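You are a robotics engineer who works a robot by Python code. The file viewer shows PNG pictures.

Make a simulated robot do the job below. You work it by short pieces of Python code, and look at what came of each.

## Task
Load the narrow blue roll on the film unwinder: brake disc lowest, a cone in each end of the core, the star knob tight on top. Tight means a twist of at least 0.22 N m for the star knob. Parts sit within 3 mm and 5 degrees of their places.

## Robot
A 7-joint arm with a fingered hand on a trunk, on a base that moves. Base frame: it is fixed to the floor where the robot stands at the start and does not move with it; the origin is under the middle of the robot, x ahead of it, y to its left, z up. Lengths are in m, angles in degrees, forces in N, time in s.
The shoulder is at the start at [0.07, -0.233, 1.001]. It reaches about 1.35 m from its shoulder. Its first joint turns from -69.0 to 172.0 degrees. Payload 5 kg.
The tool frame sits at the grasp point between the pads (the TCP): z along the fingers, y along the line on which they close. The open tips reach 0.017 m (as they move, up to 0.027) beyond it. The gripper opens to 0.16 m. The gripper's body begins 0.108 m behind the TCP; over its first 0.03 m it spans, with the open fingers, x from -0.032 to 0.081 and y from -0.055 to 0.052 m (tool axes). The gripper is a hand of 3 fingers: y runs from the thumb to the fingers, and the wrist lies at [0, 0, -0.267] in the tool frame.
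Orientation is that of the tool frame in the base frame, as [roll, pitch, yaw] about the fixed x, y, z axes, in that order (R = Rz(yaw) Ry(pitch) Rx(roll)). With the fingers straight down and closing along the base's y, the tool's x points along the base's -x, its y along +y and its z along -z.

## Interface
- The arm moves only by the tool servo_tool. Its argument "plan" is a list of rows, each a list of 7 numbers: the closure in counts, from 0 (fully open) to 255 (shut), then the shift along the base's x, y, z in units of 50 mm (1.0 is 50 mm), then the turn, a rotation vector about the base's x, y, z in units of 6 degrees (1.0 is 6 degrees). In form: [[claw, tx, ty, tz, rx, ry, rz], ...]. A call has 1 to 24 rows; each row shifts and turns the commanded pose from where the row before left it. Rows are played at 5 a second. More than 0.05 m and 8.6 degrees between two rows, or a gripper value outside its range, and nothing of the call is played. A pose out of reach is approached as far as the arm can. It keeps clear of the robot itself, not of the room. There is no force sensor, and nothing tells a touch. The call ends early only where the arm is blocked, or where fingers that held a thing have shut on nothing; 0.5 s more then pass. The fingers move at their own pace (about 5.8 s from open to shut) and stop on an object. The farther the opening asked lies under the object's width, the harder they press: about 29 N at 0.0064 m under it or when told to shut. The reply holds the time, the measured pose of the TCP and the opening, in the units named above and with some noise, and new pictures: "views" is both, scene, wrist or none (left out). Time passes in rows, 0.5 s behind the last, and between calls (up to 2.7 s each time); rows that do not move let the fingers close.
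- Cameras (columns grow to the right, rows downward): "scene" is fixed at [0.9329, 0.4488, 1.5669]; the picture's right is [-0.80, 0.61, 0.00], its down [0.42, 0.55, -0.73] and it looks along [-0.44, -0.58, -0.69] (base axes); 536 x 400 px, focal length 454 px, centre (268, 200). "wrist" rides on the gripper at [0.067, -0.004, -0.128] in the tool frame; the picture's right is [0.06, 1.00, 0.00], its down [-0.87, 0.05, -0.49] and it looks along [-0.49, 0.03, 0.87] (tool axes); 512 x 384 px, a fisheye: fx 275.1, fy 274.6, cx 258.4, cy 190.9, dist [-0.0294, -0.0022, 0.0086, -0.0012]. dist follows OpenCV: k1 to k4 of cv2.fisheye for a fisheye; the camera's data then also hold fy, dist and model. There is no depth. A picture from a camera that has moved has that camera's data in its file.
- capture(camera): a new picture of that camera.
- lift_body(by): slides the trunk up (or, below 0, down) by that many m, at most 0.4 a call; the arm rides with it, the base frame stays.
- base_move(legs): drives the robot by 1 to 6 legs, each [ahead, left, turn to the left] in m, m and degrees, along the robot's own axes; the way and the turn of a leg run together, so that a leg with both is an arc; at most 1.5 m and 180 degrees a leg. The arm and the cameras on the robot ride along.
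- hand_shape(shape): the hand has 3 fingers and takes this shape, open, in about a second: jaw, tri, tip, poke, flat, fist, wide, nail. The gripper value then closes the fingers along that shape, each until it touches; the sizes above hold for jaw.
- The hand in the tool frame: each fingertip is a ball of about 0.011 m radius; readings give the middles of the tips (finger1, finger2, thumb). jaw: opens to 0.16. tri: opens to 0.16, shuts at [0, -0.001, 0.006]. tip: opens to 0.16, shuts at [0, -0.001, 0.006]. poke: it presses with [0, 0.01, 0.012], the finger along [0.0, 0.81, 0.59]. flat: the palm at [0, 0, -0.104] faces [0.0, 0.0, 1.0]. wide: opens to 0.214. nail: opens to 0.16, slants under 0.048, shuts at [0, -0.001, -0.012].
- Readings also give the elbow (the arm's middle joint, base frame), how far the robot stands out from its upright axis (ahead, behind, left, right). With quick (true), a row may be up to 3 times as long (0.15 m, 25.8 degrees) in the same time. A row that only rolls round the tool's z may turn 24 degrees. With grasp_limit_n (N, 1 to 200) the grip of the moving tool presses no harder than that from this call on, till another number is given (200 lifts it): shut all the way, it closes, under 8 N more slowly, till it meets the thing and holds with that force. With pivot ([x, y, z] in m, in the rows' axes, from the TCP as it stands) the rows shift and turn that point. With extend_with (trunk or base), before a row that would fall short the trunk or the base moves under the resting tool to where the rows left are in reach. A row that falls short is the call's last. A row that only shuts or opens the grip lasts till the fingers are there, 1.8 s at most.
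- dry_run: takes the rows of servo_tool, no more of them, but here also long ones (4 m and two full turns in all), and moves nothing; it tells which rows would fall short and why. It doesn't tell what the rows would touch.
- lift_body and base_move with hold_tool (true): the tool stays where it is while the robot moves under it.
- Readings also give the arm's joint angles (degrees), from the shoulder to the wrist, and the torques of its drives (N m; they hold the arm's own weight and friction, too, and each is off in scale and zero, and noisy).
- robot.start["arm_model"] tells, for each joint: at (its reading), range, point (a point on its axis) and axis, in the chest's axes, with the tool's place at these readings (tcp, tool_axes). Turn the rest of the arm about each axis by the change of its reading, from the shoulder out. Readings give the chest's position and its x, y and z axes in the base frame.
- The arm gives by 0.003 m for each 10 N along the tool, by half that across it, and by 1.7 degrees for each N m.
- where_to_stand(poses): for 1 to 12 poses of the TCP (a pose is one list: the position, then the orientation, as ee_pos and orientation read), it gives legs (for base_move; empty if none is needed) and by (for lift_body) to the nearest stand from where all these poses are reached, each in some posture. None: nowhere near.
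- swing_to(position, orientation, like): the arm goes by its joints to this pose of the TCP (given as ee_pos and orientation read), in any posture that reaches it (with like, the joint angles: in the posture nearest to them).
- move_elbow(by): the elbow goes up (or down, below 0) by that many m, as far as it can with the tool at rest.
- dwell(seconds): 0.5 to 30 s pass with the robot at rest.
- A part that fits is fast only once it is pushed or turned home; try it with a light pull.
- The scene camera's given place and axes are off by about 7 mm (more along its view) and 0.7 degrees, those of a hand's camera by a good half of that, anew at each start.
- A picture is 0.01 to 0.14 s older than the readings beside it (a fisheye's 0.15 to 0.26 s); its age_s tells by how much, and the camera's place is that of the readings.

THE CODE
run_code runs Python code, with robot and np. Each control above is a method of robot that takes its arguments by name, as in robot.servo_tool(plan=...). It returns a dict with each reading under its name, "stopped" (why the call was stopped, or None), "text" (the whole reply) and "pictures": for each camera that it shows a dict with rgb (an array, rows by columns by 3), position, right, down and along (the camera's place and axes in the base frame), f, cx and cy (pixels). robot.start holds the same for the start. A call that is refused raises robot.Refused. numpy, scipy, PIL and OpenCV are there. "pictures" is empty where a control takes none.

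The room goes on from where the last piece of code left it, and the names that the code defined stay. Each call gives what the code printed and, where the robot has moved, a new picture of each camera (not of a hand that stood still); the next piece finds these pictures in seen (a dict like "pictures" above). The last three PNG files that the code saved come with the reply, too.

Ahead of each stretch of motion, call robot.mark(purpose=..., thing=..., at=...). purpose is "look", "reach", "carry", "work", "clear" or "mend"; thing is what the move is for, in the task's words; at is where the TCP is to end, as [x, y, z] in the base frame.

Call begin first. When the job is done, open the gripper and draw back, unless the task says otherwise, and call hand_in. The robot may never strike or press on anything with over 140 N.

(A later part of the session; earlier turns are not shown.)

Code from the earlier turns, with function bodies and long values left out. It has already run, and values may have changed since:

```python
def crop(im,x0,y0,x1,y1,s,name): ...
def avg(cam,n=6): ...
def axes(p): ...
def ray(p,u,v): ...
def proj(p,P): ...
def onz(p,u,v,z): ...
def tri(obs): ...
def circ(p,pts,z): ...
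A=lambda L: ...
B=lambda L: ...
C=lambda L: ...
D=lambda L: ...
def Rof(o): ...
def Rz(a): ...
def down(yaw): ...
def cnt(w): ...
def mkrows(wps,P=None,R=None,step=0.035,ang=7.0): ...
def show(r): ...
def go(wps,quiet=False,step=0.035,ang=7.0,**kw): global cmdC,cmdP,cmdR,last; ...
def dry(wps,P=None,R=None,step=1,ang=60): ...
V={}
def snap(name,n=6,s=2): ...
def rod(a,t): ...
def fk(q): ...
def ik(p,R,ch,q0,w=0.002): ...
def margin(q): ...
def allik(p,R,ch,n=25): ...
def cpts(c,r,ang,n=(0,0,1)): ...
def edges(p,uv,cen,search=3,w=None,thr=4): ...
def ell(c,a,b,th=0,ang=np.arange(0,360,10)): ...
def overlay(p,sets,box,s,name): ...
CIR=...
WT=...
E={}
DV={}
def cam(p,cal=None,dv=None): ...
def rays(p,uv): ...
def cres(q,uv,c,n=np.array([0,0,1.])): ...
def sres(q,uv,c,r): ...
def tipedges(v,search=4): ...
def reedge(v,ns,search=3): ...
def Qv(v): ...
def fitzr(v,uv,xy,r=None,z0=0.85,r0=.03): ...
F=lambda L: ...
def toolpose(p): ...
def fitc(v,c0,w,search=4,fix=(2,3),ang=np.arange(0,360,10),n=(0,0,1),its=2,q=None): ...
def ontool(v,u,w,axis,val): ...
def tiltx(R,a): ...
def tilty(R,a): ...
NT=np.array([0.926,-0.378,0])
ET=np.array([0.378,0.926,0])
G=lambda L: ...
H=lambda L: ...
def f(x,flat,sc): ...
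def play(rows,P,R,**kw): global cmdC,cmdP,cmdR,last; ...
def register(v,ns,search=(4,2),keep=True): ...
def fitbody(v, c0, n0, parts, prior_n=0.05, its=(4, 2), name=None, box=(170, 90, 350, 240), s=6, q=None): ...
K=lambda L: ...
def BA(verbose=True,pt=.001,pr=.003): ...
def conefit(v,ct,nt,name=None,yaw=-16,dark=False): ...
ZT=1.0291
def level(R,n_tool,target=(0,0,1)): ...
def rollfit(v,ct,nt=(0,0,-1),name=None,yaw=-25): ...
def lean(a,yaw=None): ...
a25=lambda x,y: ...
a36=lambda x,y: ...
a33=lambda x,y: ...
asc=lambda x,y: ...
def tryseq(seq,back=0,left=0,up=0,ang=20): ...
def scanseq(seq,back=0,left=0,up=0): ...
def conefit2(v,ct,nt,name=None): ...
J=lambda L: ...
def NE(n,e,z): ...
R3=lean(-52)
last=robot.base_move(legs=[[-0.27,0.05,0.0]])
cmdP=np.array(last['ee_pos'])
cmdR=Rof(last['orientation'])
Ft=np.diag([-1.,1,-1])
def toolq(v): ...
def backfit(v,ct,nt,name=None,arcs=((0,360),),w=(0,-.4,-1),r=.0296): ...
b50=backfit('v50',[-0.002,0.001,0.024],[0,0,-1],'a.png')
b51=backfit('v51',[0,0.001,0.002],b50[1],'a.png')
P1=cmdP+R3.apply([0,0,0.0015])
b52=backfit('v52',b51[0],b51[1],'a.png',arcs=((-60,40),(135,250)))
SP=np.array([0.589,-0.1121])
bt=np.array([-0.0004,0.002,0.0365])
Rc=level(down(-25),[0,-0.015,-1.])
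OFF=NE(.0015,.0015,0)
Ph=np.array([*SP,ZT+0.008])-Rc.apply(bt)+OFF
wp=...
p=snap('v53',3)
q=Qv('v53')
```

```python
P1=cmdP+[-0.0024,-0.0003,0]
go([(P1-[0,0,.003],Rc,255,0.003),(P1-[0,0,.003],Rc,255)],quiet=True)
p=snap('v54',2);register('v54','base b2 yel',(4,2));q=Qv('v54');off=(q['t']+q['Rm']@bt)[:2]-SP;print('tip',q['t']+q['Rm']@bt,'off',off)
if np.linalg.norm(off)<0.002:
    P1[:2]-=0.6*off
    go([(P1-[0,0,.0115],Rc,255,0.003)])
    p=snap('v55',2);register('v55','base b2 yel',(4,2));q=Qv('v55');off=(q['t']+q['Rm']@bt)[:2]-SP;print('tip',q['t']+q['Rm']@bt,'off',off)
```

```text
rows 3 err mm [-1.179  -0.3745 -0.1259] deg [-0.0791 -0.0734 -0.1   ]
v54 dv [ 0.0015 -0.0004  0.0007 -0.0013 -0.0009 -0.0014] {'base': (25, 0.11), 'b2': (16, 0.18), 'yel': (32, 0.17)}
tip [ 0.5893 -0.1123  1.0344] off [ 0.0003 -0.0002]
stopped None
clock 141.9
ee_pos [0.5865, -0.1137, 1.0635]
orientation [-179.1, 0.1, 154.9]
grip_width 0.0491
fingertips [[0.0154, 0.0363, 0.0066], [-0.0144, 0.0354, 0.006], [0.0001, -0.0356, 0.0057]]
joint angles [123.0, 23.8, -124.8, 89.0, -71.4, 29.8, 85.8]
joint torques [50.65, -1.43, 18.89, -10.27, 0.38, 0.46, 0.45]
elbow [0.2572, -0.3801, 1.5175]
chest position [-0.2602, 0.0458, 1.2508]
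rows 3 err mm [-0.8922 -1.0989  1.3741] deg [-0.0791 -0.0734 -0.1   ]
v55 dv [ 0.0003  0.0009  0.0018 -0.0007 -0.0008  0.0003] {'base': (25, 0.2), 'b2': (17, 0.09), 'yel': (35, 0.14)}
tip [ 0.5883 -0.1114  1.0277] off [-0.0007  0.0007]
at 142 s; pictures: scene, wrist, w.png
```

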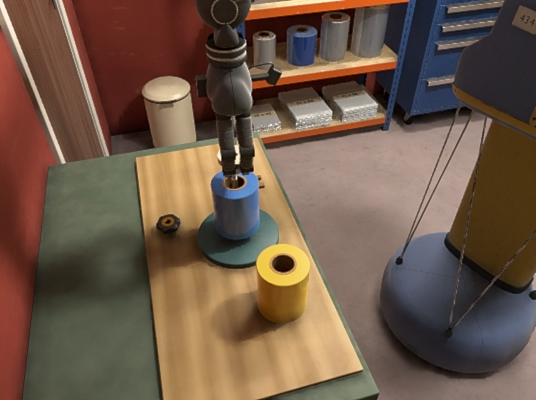

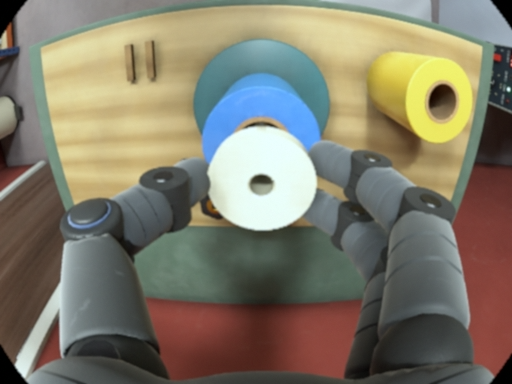

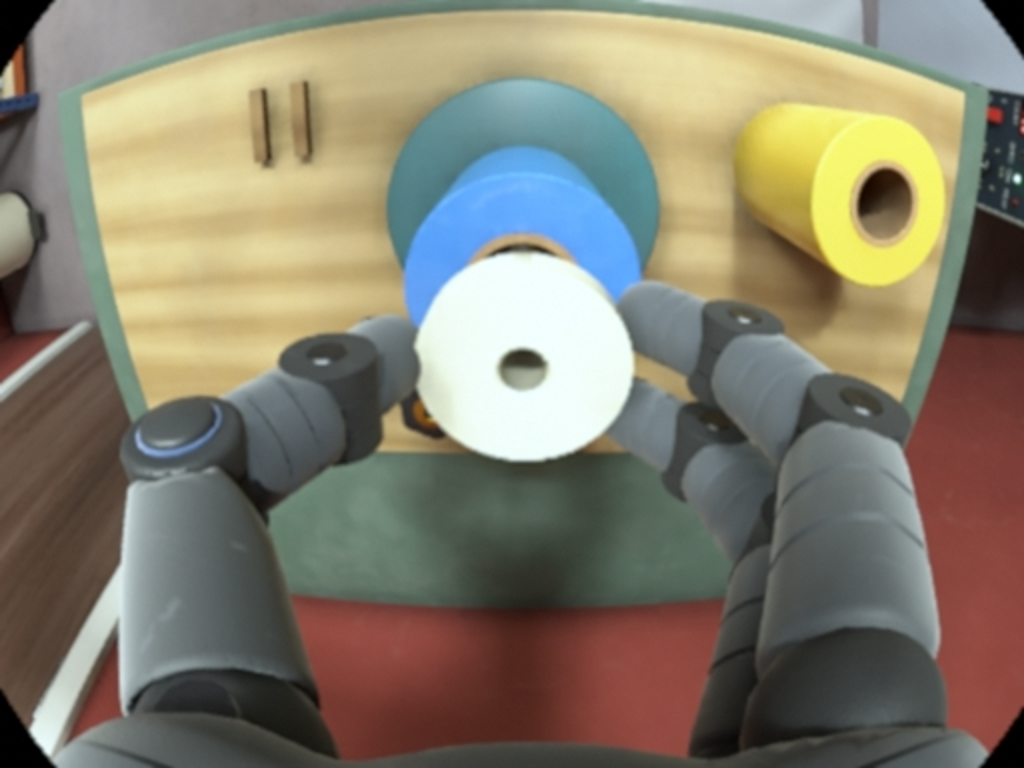

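```python
P1=cmdP+[0.0005,-0.0003,-0.005]
go([(P1,Rc,255,0.003),(P1,Rc,255)])
if last['ee_pos'][2]-cmdP[2]<0.0028:
    go([((*P1[:2],1.03),Rc,255,0.007),((*P1[:2],1.019),Rc,255,0.004),((*P1[:2],1.019),Rc,255)])
p=snap('v56',2);register('v56','base b2 yel',(4,2));q=Qv('v56');off=(q['t']+q['Rm']@bt)[:2]-SP;print('tip',q['t']+q['Rm']@bt,'off',off)
```

```text
stopped None
clock 142.5
ee_pos [0.5889, -0.1141, 1.0578]
orientation [-179.1, 0.0, 154.9]
grip_width 0.0491
fingertips [[0.0154, 0.0363, 0.0066], [-0.0144, 0.0354, 0.006], [0.0001, -0.0356, 0.0057]]
joint angles [123.0, 23.6, -125.6, 89.1, -70.6, 29.9, 86.1]
joint torques [53.1, -0.45, 18.58, -11.46, 0.18, 0.36, 0.21]
elbow [0.2567, -0.3787, 1.5233]
chest position [-0.26, 0.046, 1.2503]
rows 3 err mm [ 1.0078 -1.1989  0.6741] deg [-0.0368  0.0172 -0.1   ]
stopped None
clock 144.2
ee_pos [0.5883, -0.114, 1.0177]
orientation [-179.1, 0.0, 154.9]
grip_width 0.0492
fingertips [[0.0154, 0.0363, 0.0066], [-0.015, 0.035, 0.0059], [0.0001, -0.0356, 0.0057]]
joint angles [120.4, 24.1, -125.4, 89.8, -69.2, 27.1, 87.0]
joint torques [53.54, -0.22, 18.5, -10.47, -0.46, 0.29, 0.32]
elbow [0.2682, -0.3843, 1.4979]
chest position [-0.2598, 0.0459, 1.2504]
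rows 8 err mm [ 0.4078 -1.0989 -1.3   ] deg [-0.0368  0.0172 -0.1   ]
v56 dv [-0.0005 -0.0002  0.0013 -0.0008 -0.0026 -0.0024] {'base': (25, 0.22), 'b2': (26, 0.74), 'yel': (31, 0.25)}
tip [ 0.589  -0.1125  0.9831] off [-0.     -0.0004]
at 144 s; pictures: scene, wrist, w.png
```

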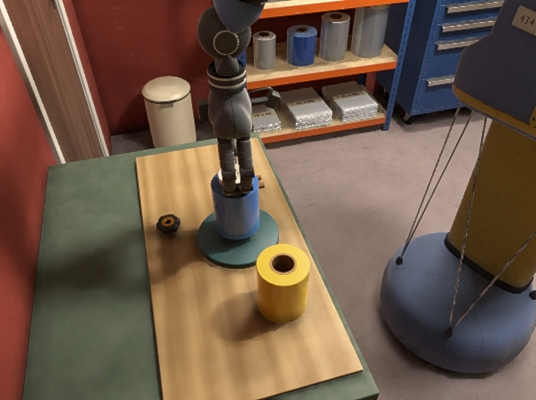

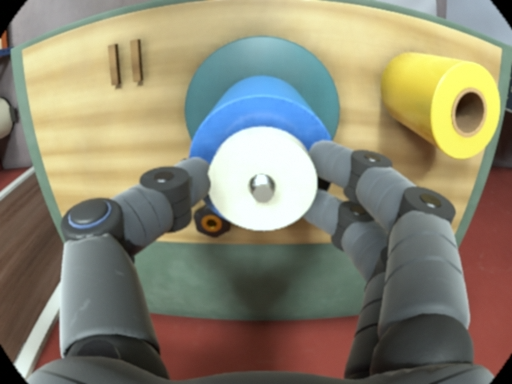

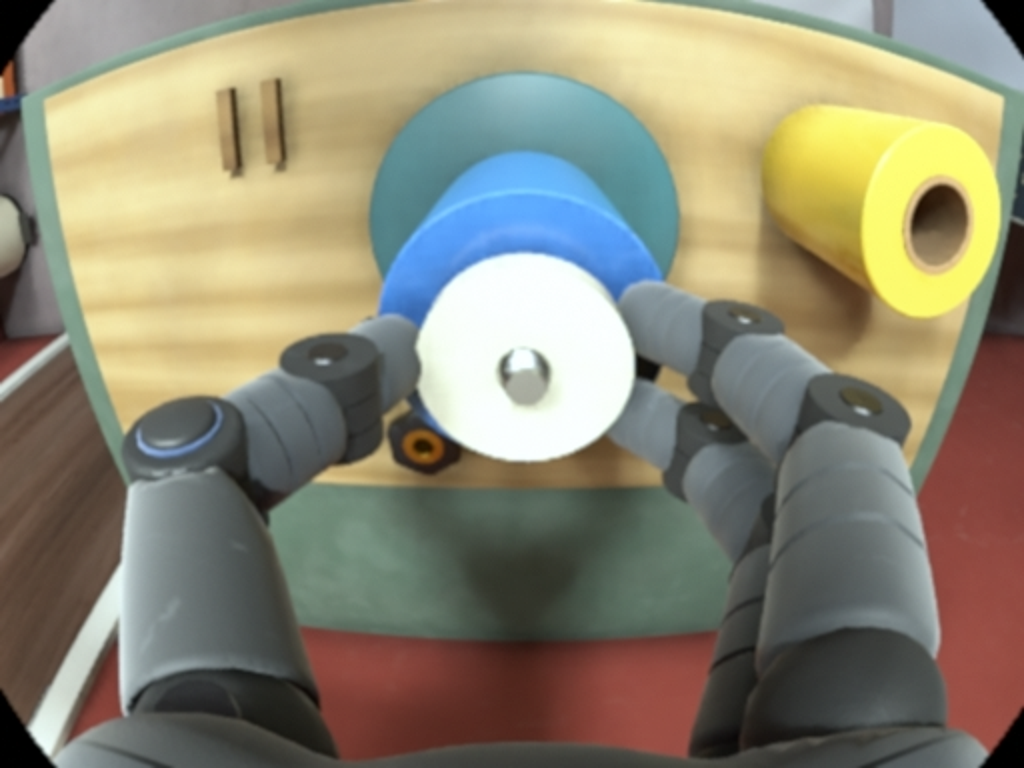

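```python
robot.mark(purpose='clear',thing='upper cone',at=[float(cmdP[0]),float(cmdP[1]),1.062])
w=cnt(.064)
go([(cmdP,cmdR,w)]*2+[((*cmdP[:2],1.062),down(-25),w,0.022)],quiet=True)
p=snap('v57',3);crop(p['rgb'],170,40,350,230,5,'a.png')
robot.mark(purpose='reach',thing='star knob',at=[0.693,-0.2223,0.869])
go([((0.66,-0.19,1.04),down(-25),w,0.028),((0.6925,-0.2225,0.94),down(-25),w,0.028)])
p=snap('v58',3);crop(p['rgb'],210,90,310,190,9,'b.png');V['s58']=avg('scene',4)
```

```text
rows 4 err mm [-1.4922 -0.4989 -0.2   ] deg [-0.1812  0.0847 -0.1   ]
stopped None
clock 148.4
ee_pos [0.6928, -0.2225, 0.9403]
orientation [-179.7, -0.3, 154.9]
grip_width 0.0636
fingertips [[0.0149, 0.0415, 0.0061], [-0.0143, 0.0428, 0.0061], [0.0009, -0.0435, 0.0045]]
joint angles [111.5, 24.1, -129.6, 70.3, -67.8, 28.2, 70.0]
joint torques [59.14, 0.53, 16.41, -11.04, 0.18, -0.03, 0.29]
elbow [0.3014, -0.3823, 1.4211]
chest position [-0.2596, 0.0453, 1.2501]
rows 8 err mm [0.3 0.  0.3] deg [-0.1448  0.3988 -0.0992]
at 148 s; pictures: scene, wrist, a.png, w.png, b.png
```

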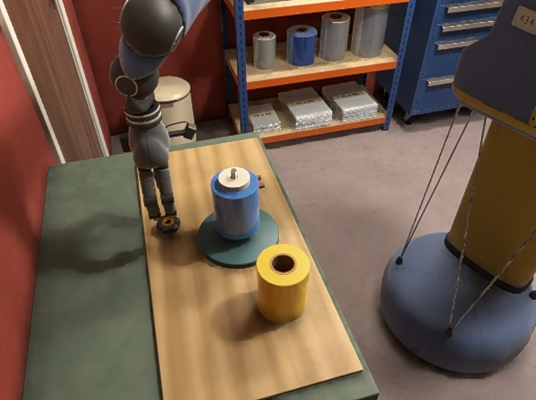

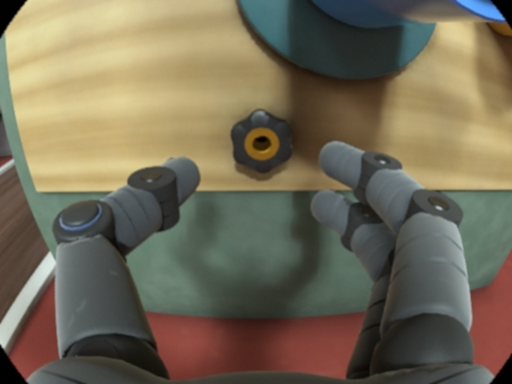

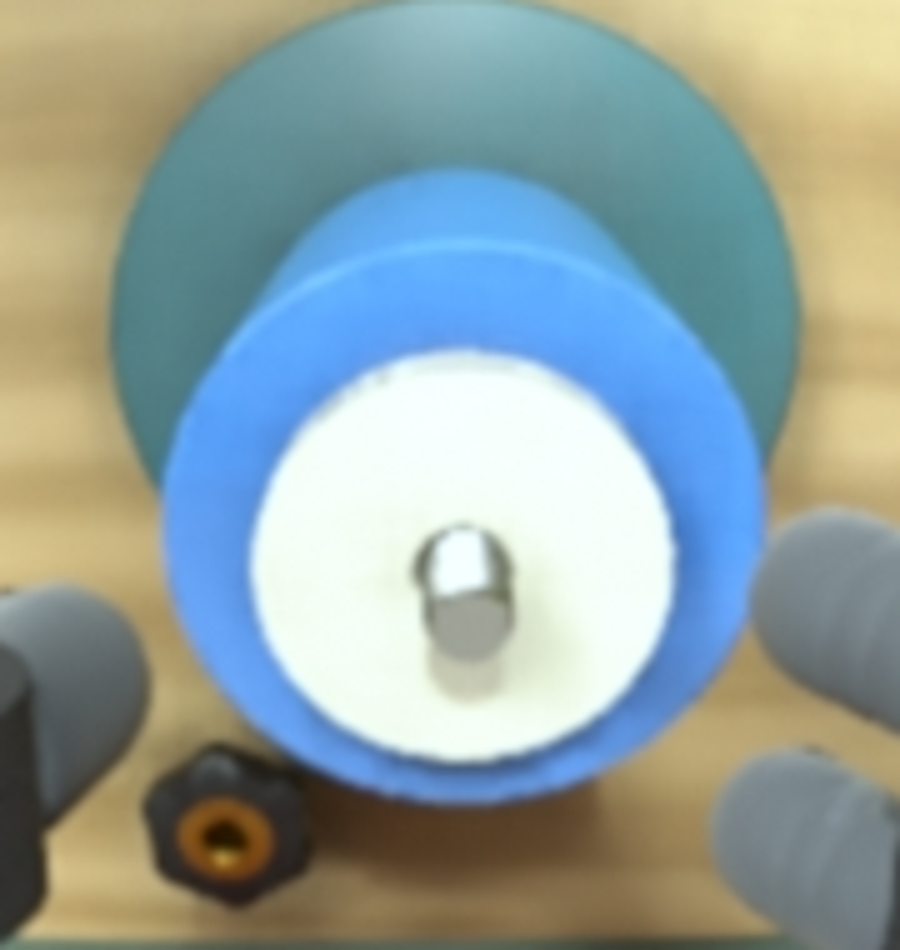

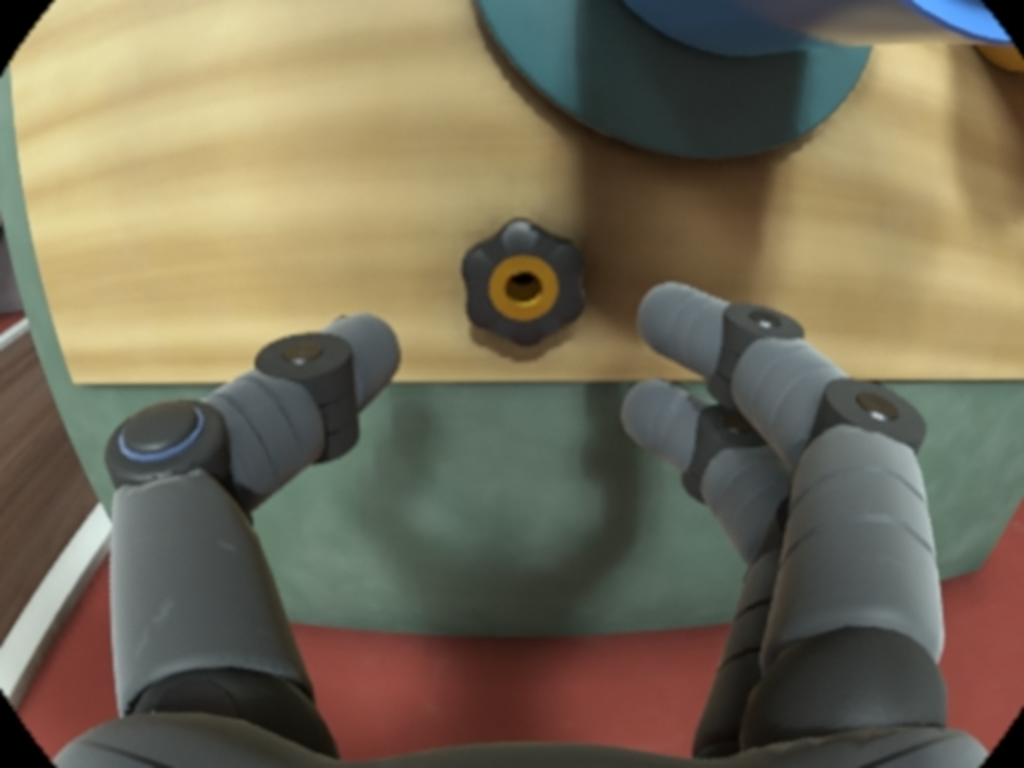

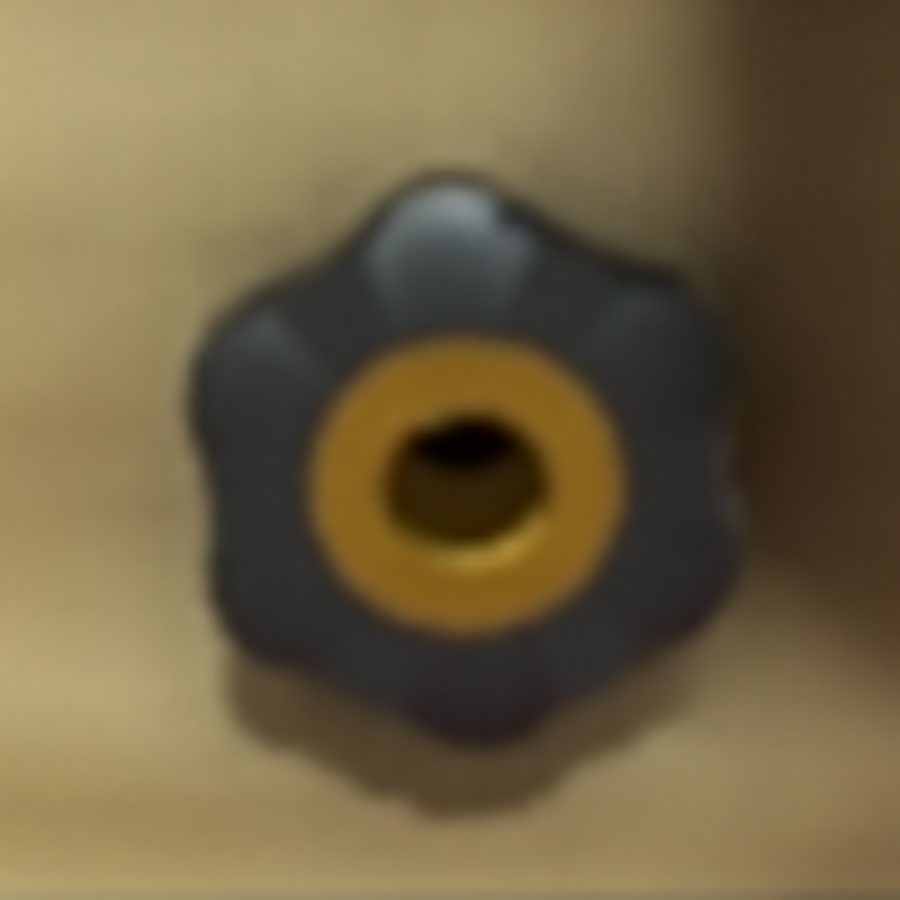

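```python
register('v57','base b2 yel brass',(4,2));register('v58','brass base',(5,2))
CIR['uf']=np.array([*SP,1.0105,.0297]);WT['uf']=(-.9,-.4,0)
E['v57','uf']=fitc('v57',CIR['uf'],WT['uf'],4,ang=np.arange(-125,80,8))[1];E['s58','uf']=fitc('s58',CIR['uf'],WT['uf'],3,ang=np.r_[np.arange(-90,200,10)])[1];reedge('s58','b2',2)
E['v57','sp']=ell((170+469/5,40+624/5),8.5,7.5,ang=np.arange(0,360,45))
BA(False);print({k:CIR[k] for k in('b2','uf','sp','brass')},DV['v57'],DV['v58'])
q=Qv('v58');KC=CIR['brass'][:3].copy()
for x,y in[(450,168),(715,310),(728,600),(478,747),(225,628),(203,340),(207,480),(730,460),(335,248),(590,245),(615,690),(345,695)]:
    X=onz(q,210+x/9,90+y/9,.8615)-KC;print(round(np.hypot(*X[:2]),4),round(np.degrees(np.arctan2(X[1],X[0])),1))
crop(V['v48']['rgb'],312,316,358,352,20,'a.png');crop(V['s58']['rgb'],148,205,190,245,20,'b.png')
q=Qv('v50')
for x,y in[(915,563),(915,592),(805,640),(850,672)]:
    d=rays(q,[(190+x/7,100+y/7)])[0];s_=(KC@NT-0.01-q['position']@NT)/(d@NT);X=q['position']+d*s_;print((X-KC)@ET,X[2])
```

```text
v57 dv [-0.001   0.0002 -0.0016 -0.0007 -0.0026 -0.0005] {'base': (24, 0.1), 'b2': (32, 0.2), 'yel': (35, 0.18), 'brass': (36, 0.1)}
v58 dv [-0.002  -0.0002  0.0001 -0.0006  0.0008  0.0025] {'brass': (36, 0.11), 'base': (15, 0.22)}
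{'b2': array([ 0.5886, -0.1121,  0.9985,  0.0451]), 'uf': array([ 0.5891, -0.1126,  1.0122,  0.0294]), 'sp': array([ 0.5893, -0.1121,  1.0292,  0.0052]), 'brass': array([ 0.6932, -0.2223,  0.8683,  0.0134])} [-0.0004  0.     -0.0014 -0.0004  0.0005  0.0007] [-0.0019 -0.0002  0.     -0.0005  0.0011  0.0024]
0.0268 161.7
0.0258 102.4
0.0271 40.2
0.0278 -18.7
0.0269 -75.4
0.0256 -138.1
0.0229 -107.6
0.0234 69.9
0.0227 -171.6
0.0226 130.9
0.0259 10.8
0.0251 -47.3
-0.0021036842087928647 0.8480543709059548
-0.0020516374339191014 0.8538891390727298
-0.02418730698209854 0.8647079548781468
-0.01503133014470656 0.8705108110383267
at 148 s; pictures: a.png, b.png
```

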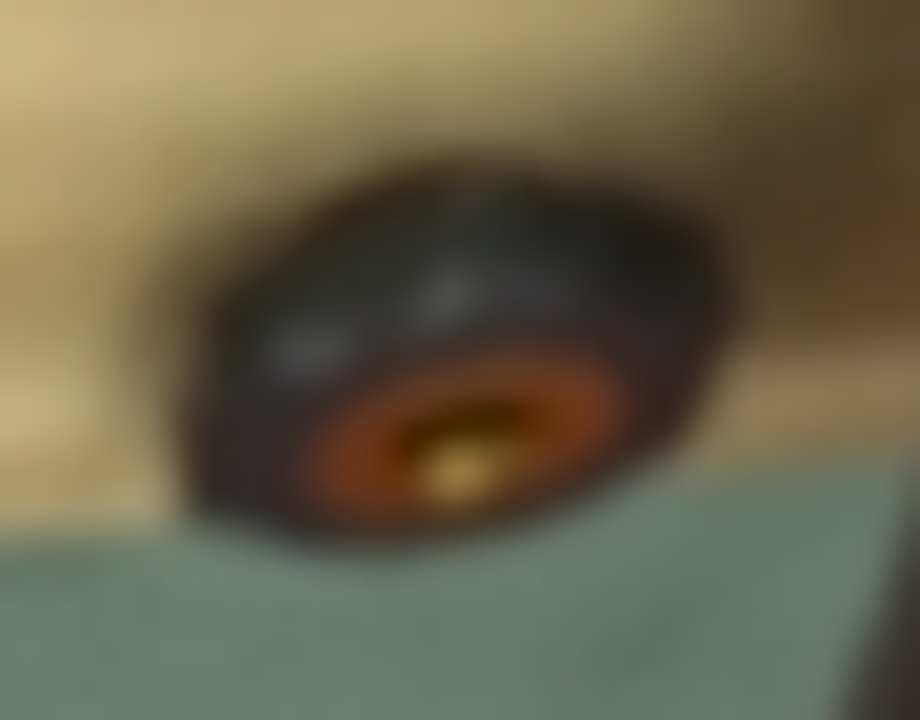

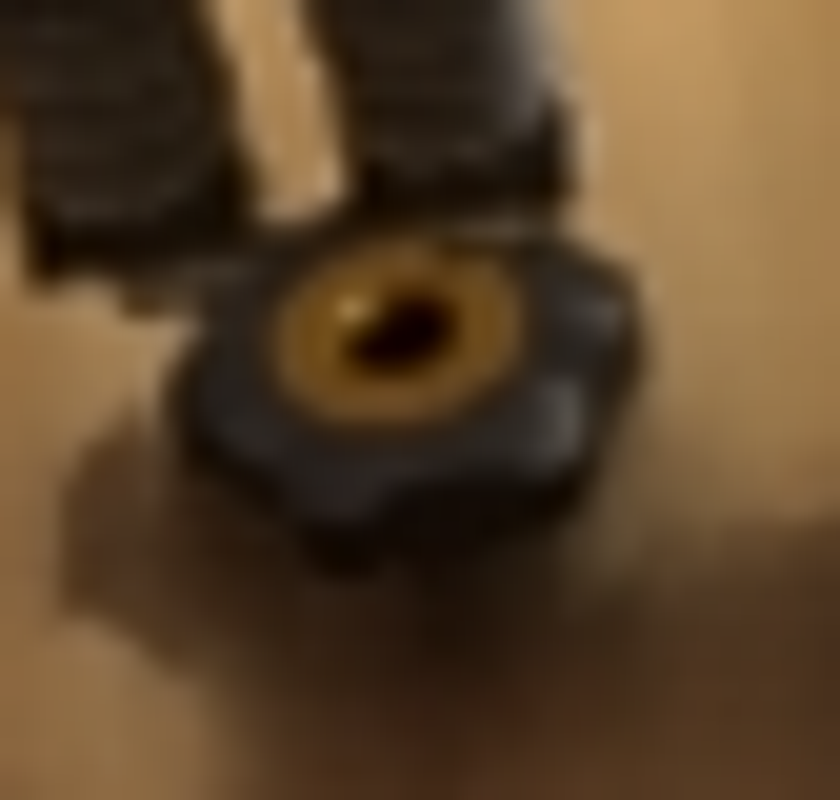

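```python
Rk=down(42);P1=np.array([KC[0]+0.0012,KC[1]+0.0002,0.8688])
go([(P1+[0,0,.012],Rk,cnt(.058)),(P1,Rk,cnt(.058),0.006),(P1,Rk,cnt(.058))],ang=8.4)
p=snap('v59',3);q=Qv('v59')
def knobfit(v,ct,nt=(0,0,-1),name=None,pn=.1):
    c,n=fitbody(v,Ft@ct,Ft@nt,[(0,.0134,np.arange(0,360,8),(-1,0,.5))],prior_n=pn,its=(7,3,2),name=name,box=(190,110,340,250),s=7,q=toolq(v));return Ft@c,Ft@n
k59=knobfit('v59',[0,0,0],name='a.png',pn=.01)
```

```text
stopped None
clock 151.4
ee_pos [0.6947, -0.2235, 0.8688]
orientation [179.8, -0.3, -137.8]
grip_width 0.0581
fingertips [[0.0152, 0.0395, 0.006], [-0.015, 0.0396, 0.0066], [0.0001, -0.0418, 0.0051]]
joint angles [106.2, 24.5, -128.3, 69.2, -65.4, 24.3, 2.9]
joint torques [59.31, -0.43, 16.84, -10.47, 0.17, 0.35, 0.32]
elbow [0.3121, -0.3903, 1.3735]
chest position [-0.2599, 0.0454, 1.25]
rows 11 err mm [ 0.2729 -1.3547  0.    ] deg [-0.0527  0.3567  0.1995]
c [0.0032 0.0021 0.0004] n [-0.001   0.0031  1.    ] res [(45, -0.01, 0.09)]
 in tool [-0.0032  0.0021 -0.0004] [ 0.001   0.0031 -1.    ]
at 151 s; pictures: scene, wrist, w.png, a.png
```

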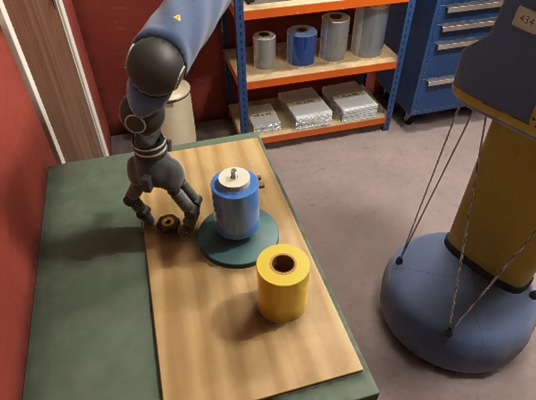

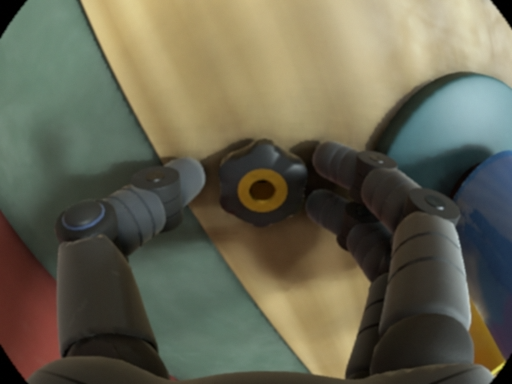

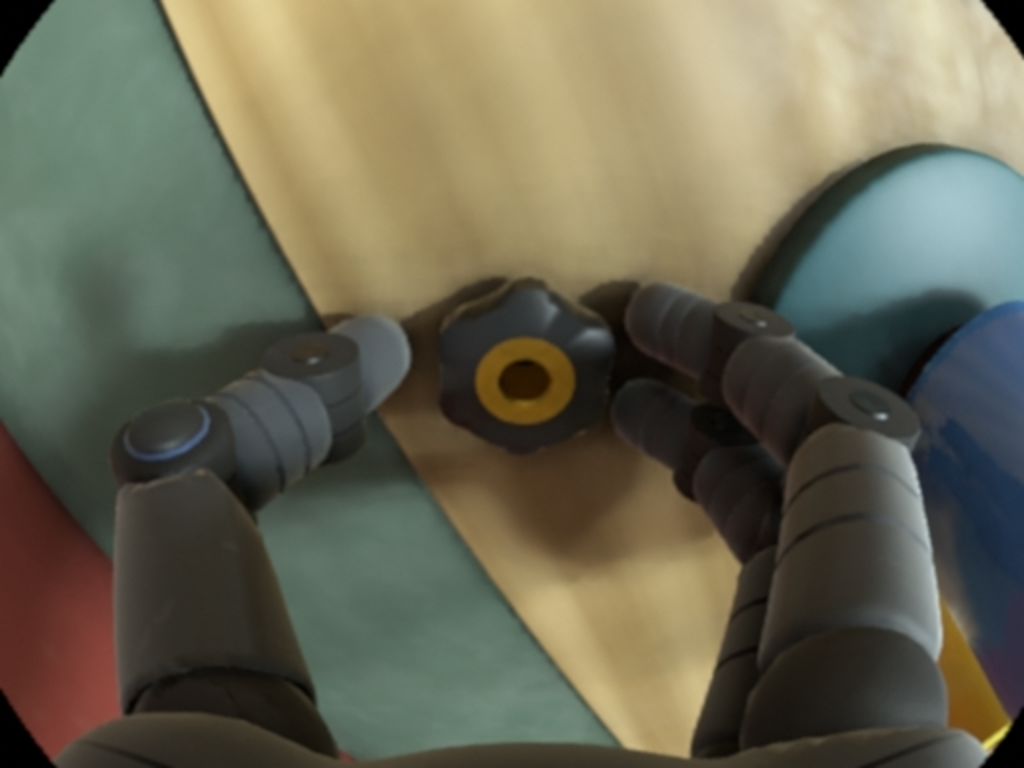

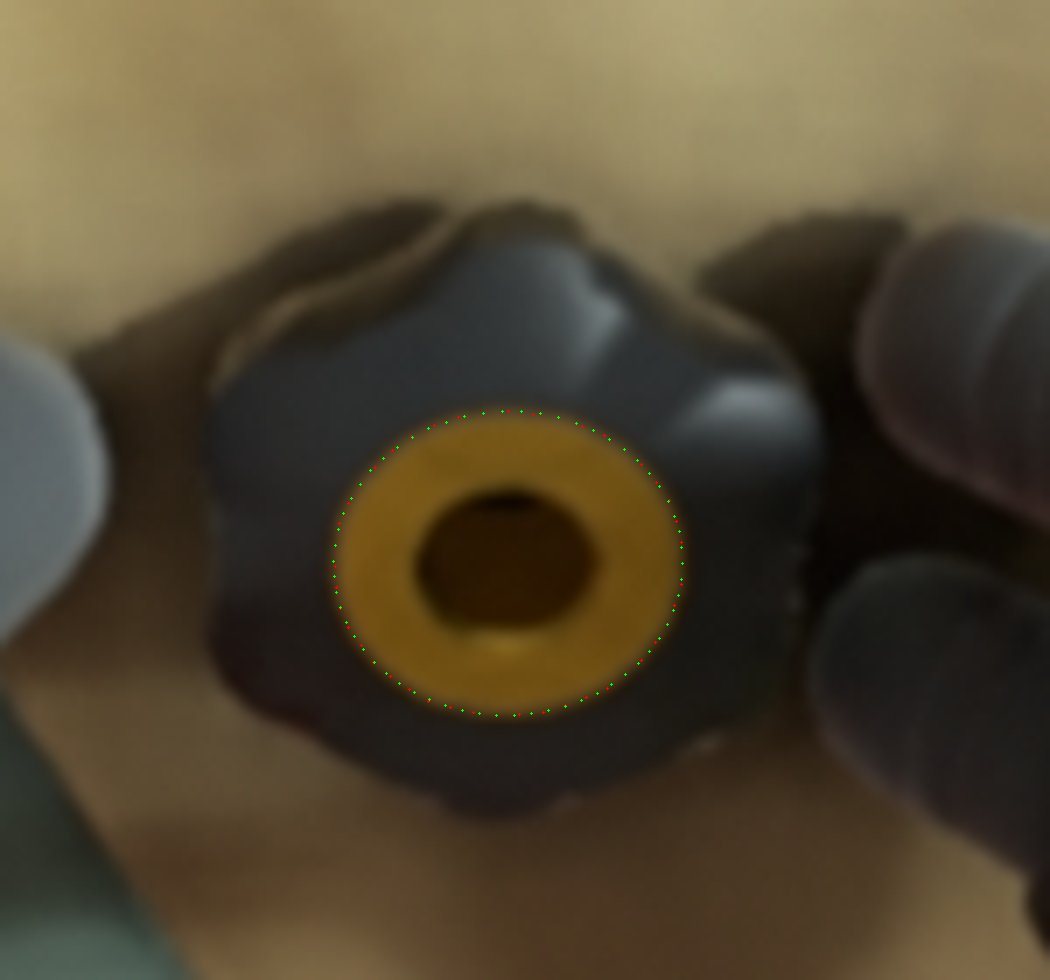

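```python
P1=cmdP+Rk.apply([-0.0026,0.0018,0.0008])
go([(P1,Rk,cnt(.056))]+[(P1,Rk,255)]*3,grasp_limit_n=15)
p=snap('v60',3);k60=knobfit('v60',[0,0,0],name='a.png',pn=.01)
robot.mark(purpose='carry',thing='star knob',at=[0.589,-0.112,1.047])
go([(P1+[0,0,.02],Rk,255,0.007)])
p=snap('v61',3);k61=knobfit('v61',[0,0,0],name='b.png',pn=.2)
```

```text
stopped None
clock 153.2
ee_pos [0.6956, -0.2216, 0.8673]
orientation [179.8, -0.3, -137.8]
grip_width 0.039
fingertips [[0.0153, 0.0295, 0.0063], [-0.0146, 0.0291, 0.0063], [-0.001, -0.0306, 0.0055]]
joint angles [106.0, 24.2, -128.2, 69.0, -65.4, 24.3, 3.0]
joint torques [60.22, -0.81, 16.71, -9.81, 0.22, 0.28, 0.32]
elbow [0.317, -0.3877, 1.3751]
chest position [-0.2599, 0.0454, 1.25]
rows 4 err mm [ 0.4452 -2.5321 -0.7   ] deg [-0.0527  0.3567  0.1995]
c [0.     0.0034 0.0012] n [-0.0007  0.0117  0.9999] res [(45, -0.0, 0.1)]
 in tool [-0.      0.0034 -0.0012] [ 0.0007  0.0117 -0.9999]
stopped None
clock 154.3
ee_pos [0.6952, -0.2209, 0.8878]
orientation [179.8, -0.3, -137.8]
grip_width 0.0383
fingertips [[0.0153, 0.0295, 0.0063], [-0.0146, 0.0291, 0.0063], [0.0004, -0.0304, 0.0046]]
joint angles [107.2, 24.4, -127.8, 69.3, -66.6, 24.9, 2.7]
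joint torques [59.82, -1.35, 17.13, -11.31, 0.07, 0.42, 0.21]
elbow [0.3073, -0.3863, 1.3866]
chest position [-0.2599, 0.0454, 1.25]
rows 3 err mm [ 0.0452 -1.8321 -0.2   ] deg [-0.0527  0.3567  0.1995]
c [-0.0001  0.0034  0.0012] n [-0.0096  0.0158  0.9998] res [(45, -0.01, 0.08)]
 in tool [ 0.0001  0.0034 -0.0012] [ 0.0096  0.0158 -0.9998]
at 154 s; pictures: scene, wrist, a.png, w.png, b.png
```

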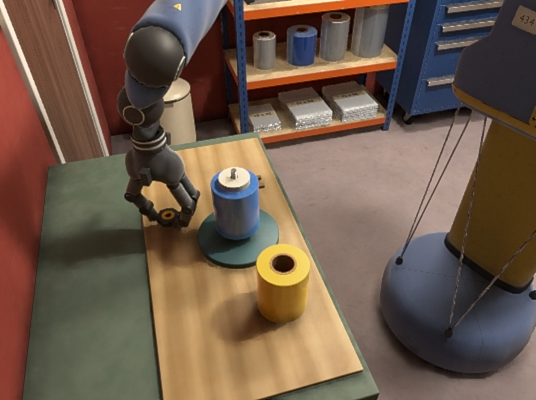

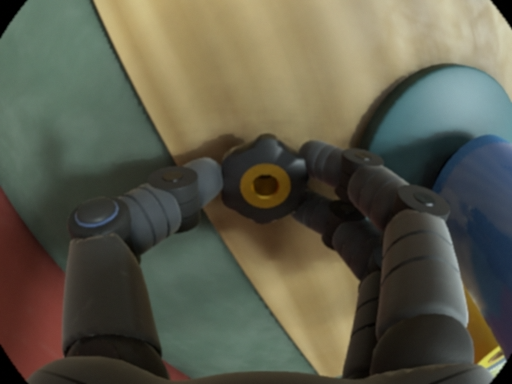

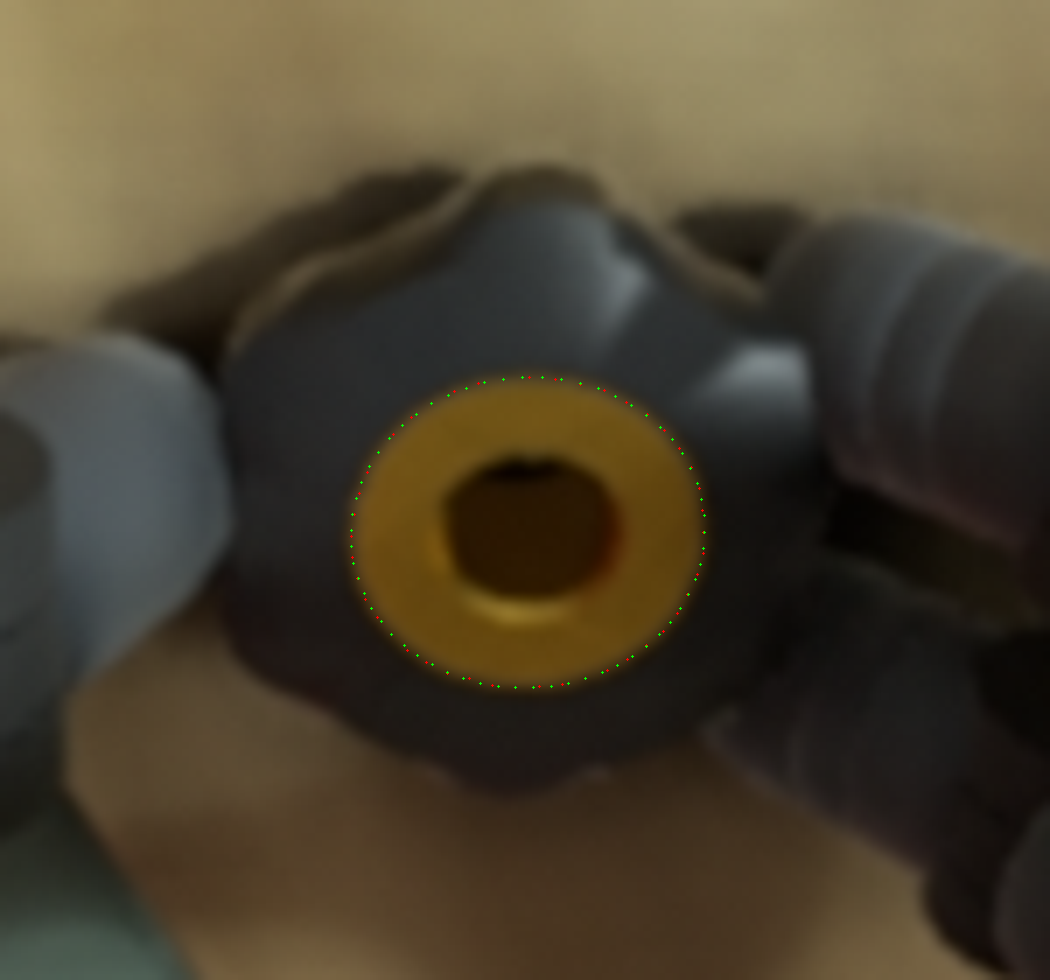

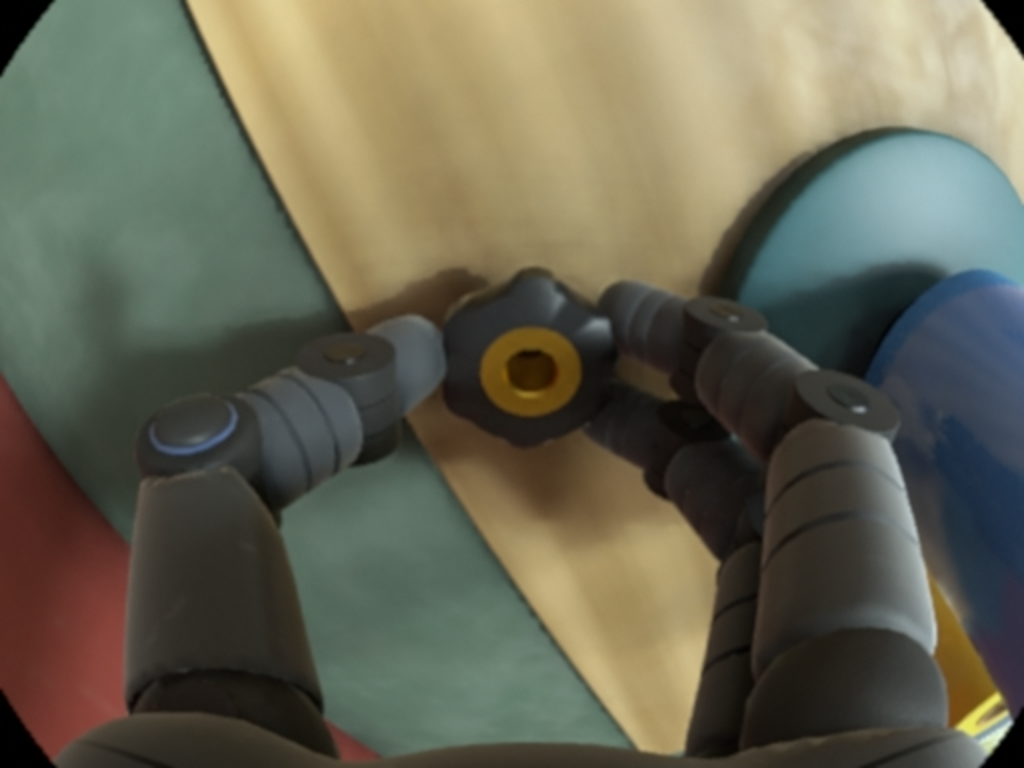

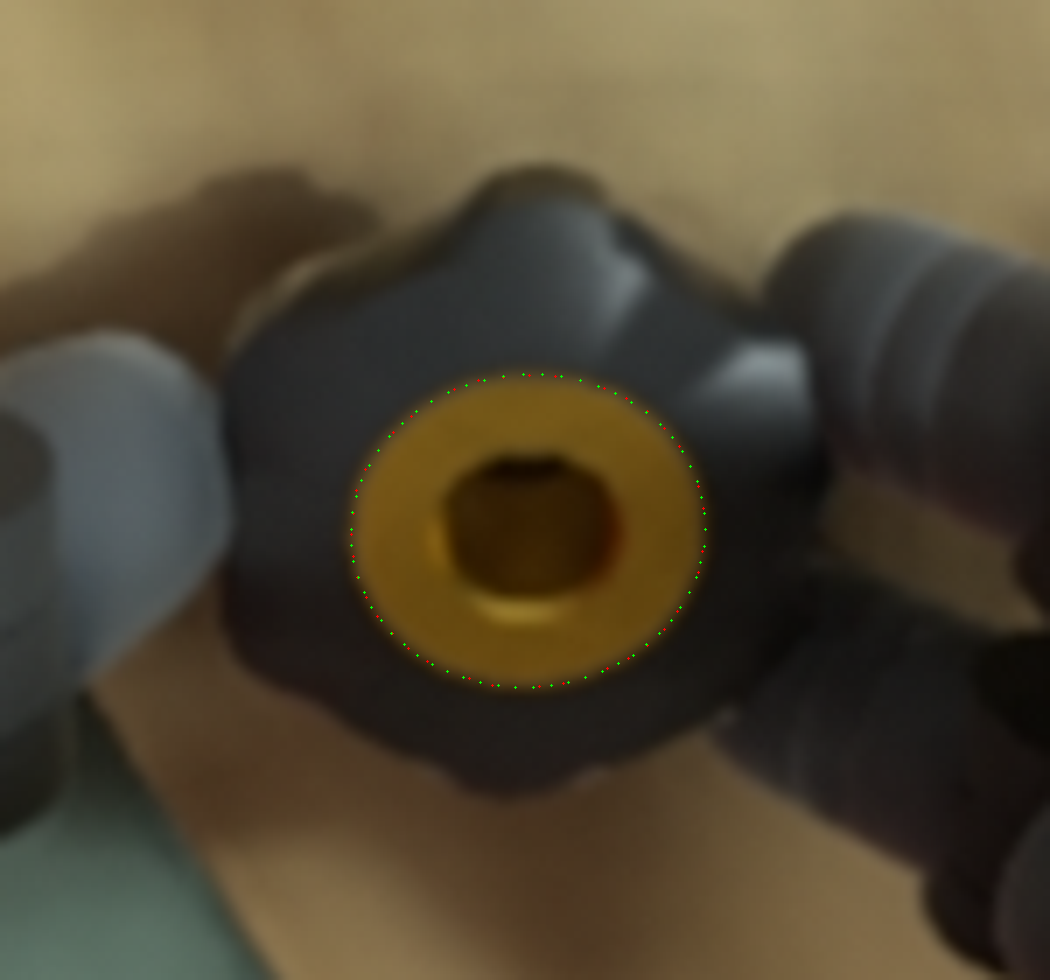

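```python
SP=np.array([0.5891,-0.1121]);kb=np.array([0,0.0032,0.0196]);YAW=222.
Ph=np.array([*SP,ZT+0.007])-down(YAW).apply(kb);print(Ph)
wp=[((0.695,-0.221,1.0),down(112),255),((0.67,-0.195,1.062),down(160),255),((0.60,-0.122,1.075),down(208),255),(Ph+[0,0,.008],down(YAW),255),(Ph,down(YAW),255,0.004)]
dry(wp);go(wp+[wp[-1]],ang=8.4)
p=snap('v62',3);register('v62','base b2',(6,3,2));k62=knobfit('v62',k61[0],pn=.2)
q=Qv('v62');print('bottom',q['t']+q['Rm']@kb,'off',(q['t']+q['Rm']@kb)[:2]-SP)
an=np.arange(0,360,5)
overlay(p,[proj(q,cpts(CIR[n][:3],CIR[n][3],an)) for n in('base','b2','yel','uf','sp')]+[proj(q,[NE(n_,e_,.8554) for n_ in(.4945,.544) for e_ in(-.0583,-.0483,-.0283,-.0183)])],(60,10,440,250),3,'a.png')
V['s62']=avg('scene',3);crop(V['s62']['rgb'],200,130,275,205,12,'b.png')
```

```text
[ 0.587  -0.1097  1.0557]
7 every row is in reach
fingertips at the last pose, as now bent (base frame): [[0.618, -0.123, 1.05], [0.595, -0.143, 1.05], [0.566, -0.089, 1.051]]
stopped None
clock 160.0
ee_pos [0.5861, -0.1113, 1.0557]
orientation [-179.8, 0.0, 41.9]
grip_width 0.0383
fingertips [[0.0153, 0.0295, 0.0063], [-0.0146, 0.0291, 0.0063], [0.0004, -0.0304, 0.0046]]
joint angles [127.0, 21.6, -133.0, 91.1, -61.8, 33.4, -157.1]
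joint torques [52.92, -0.76, 17.85, -11.77, 0.24, -0.01, 0.39]
elbow [0.2446, -0.3674, 1.5527]
chest position [-0.2599, 0.0461, 1.252]
rows 26 err mm [-0.8588 -1.5781  0.    ] deg [ 0.1487  0.1337 -0.1   ]
v62 dv [-0.0011 -0.0009  0.0003 -0.0042  0.0009 -0.    ] {'base': (24, 0.16), 'b2': (17, 0.11)}
c [0.     0.0034 0.0005] n [-0.0296  0.0175  0.9994] res [(45, -0.0, 0.08)]
 in tool [-0.      0.0034 -0.0005] [ 0.0296  0.0175 -0.9994]
bottom [ 0.5869 -0.1147  1.0357] off [-0.0022 -0.0026]
at 160 s; pictures: scene, wrist, w.png, a.png, b.png
```

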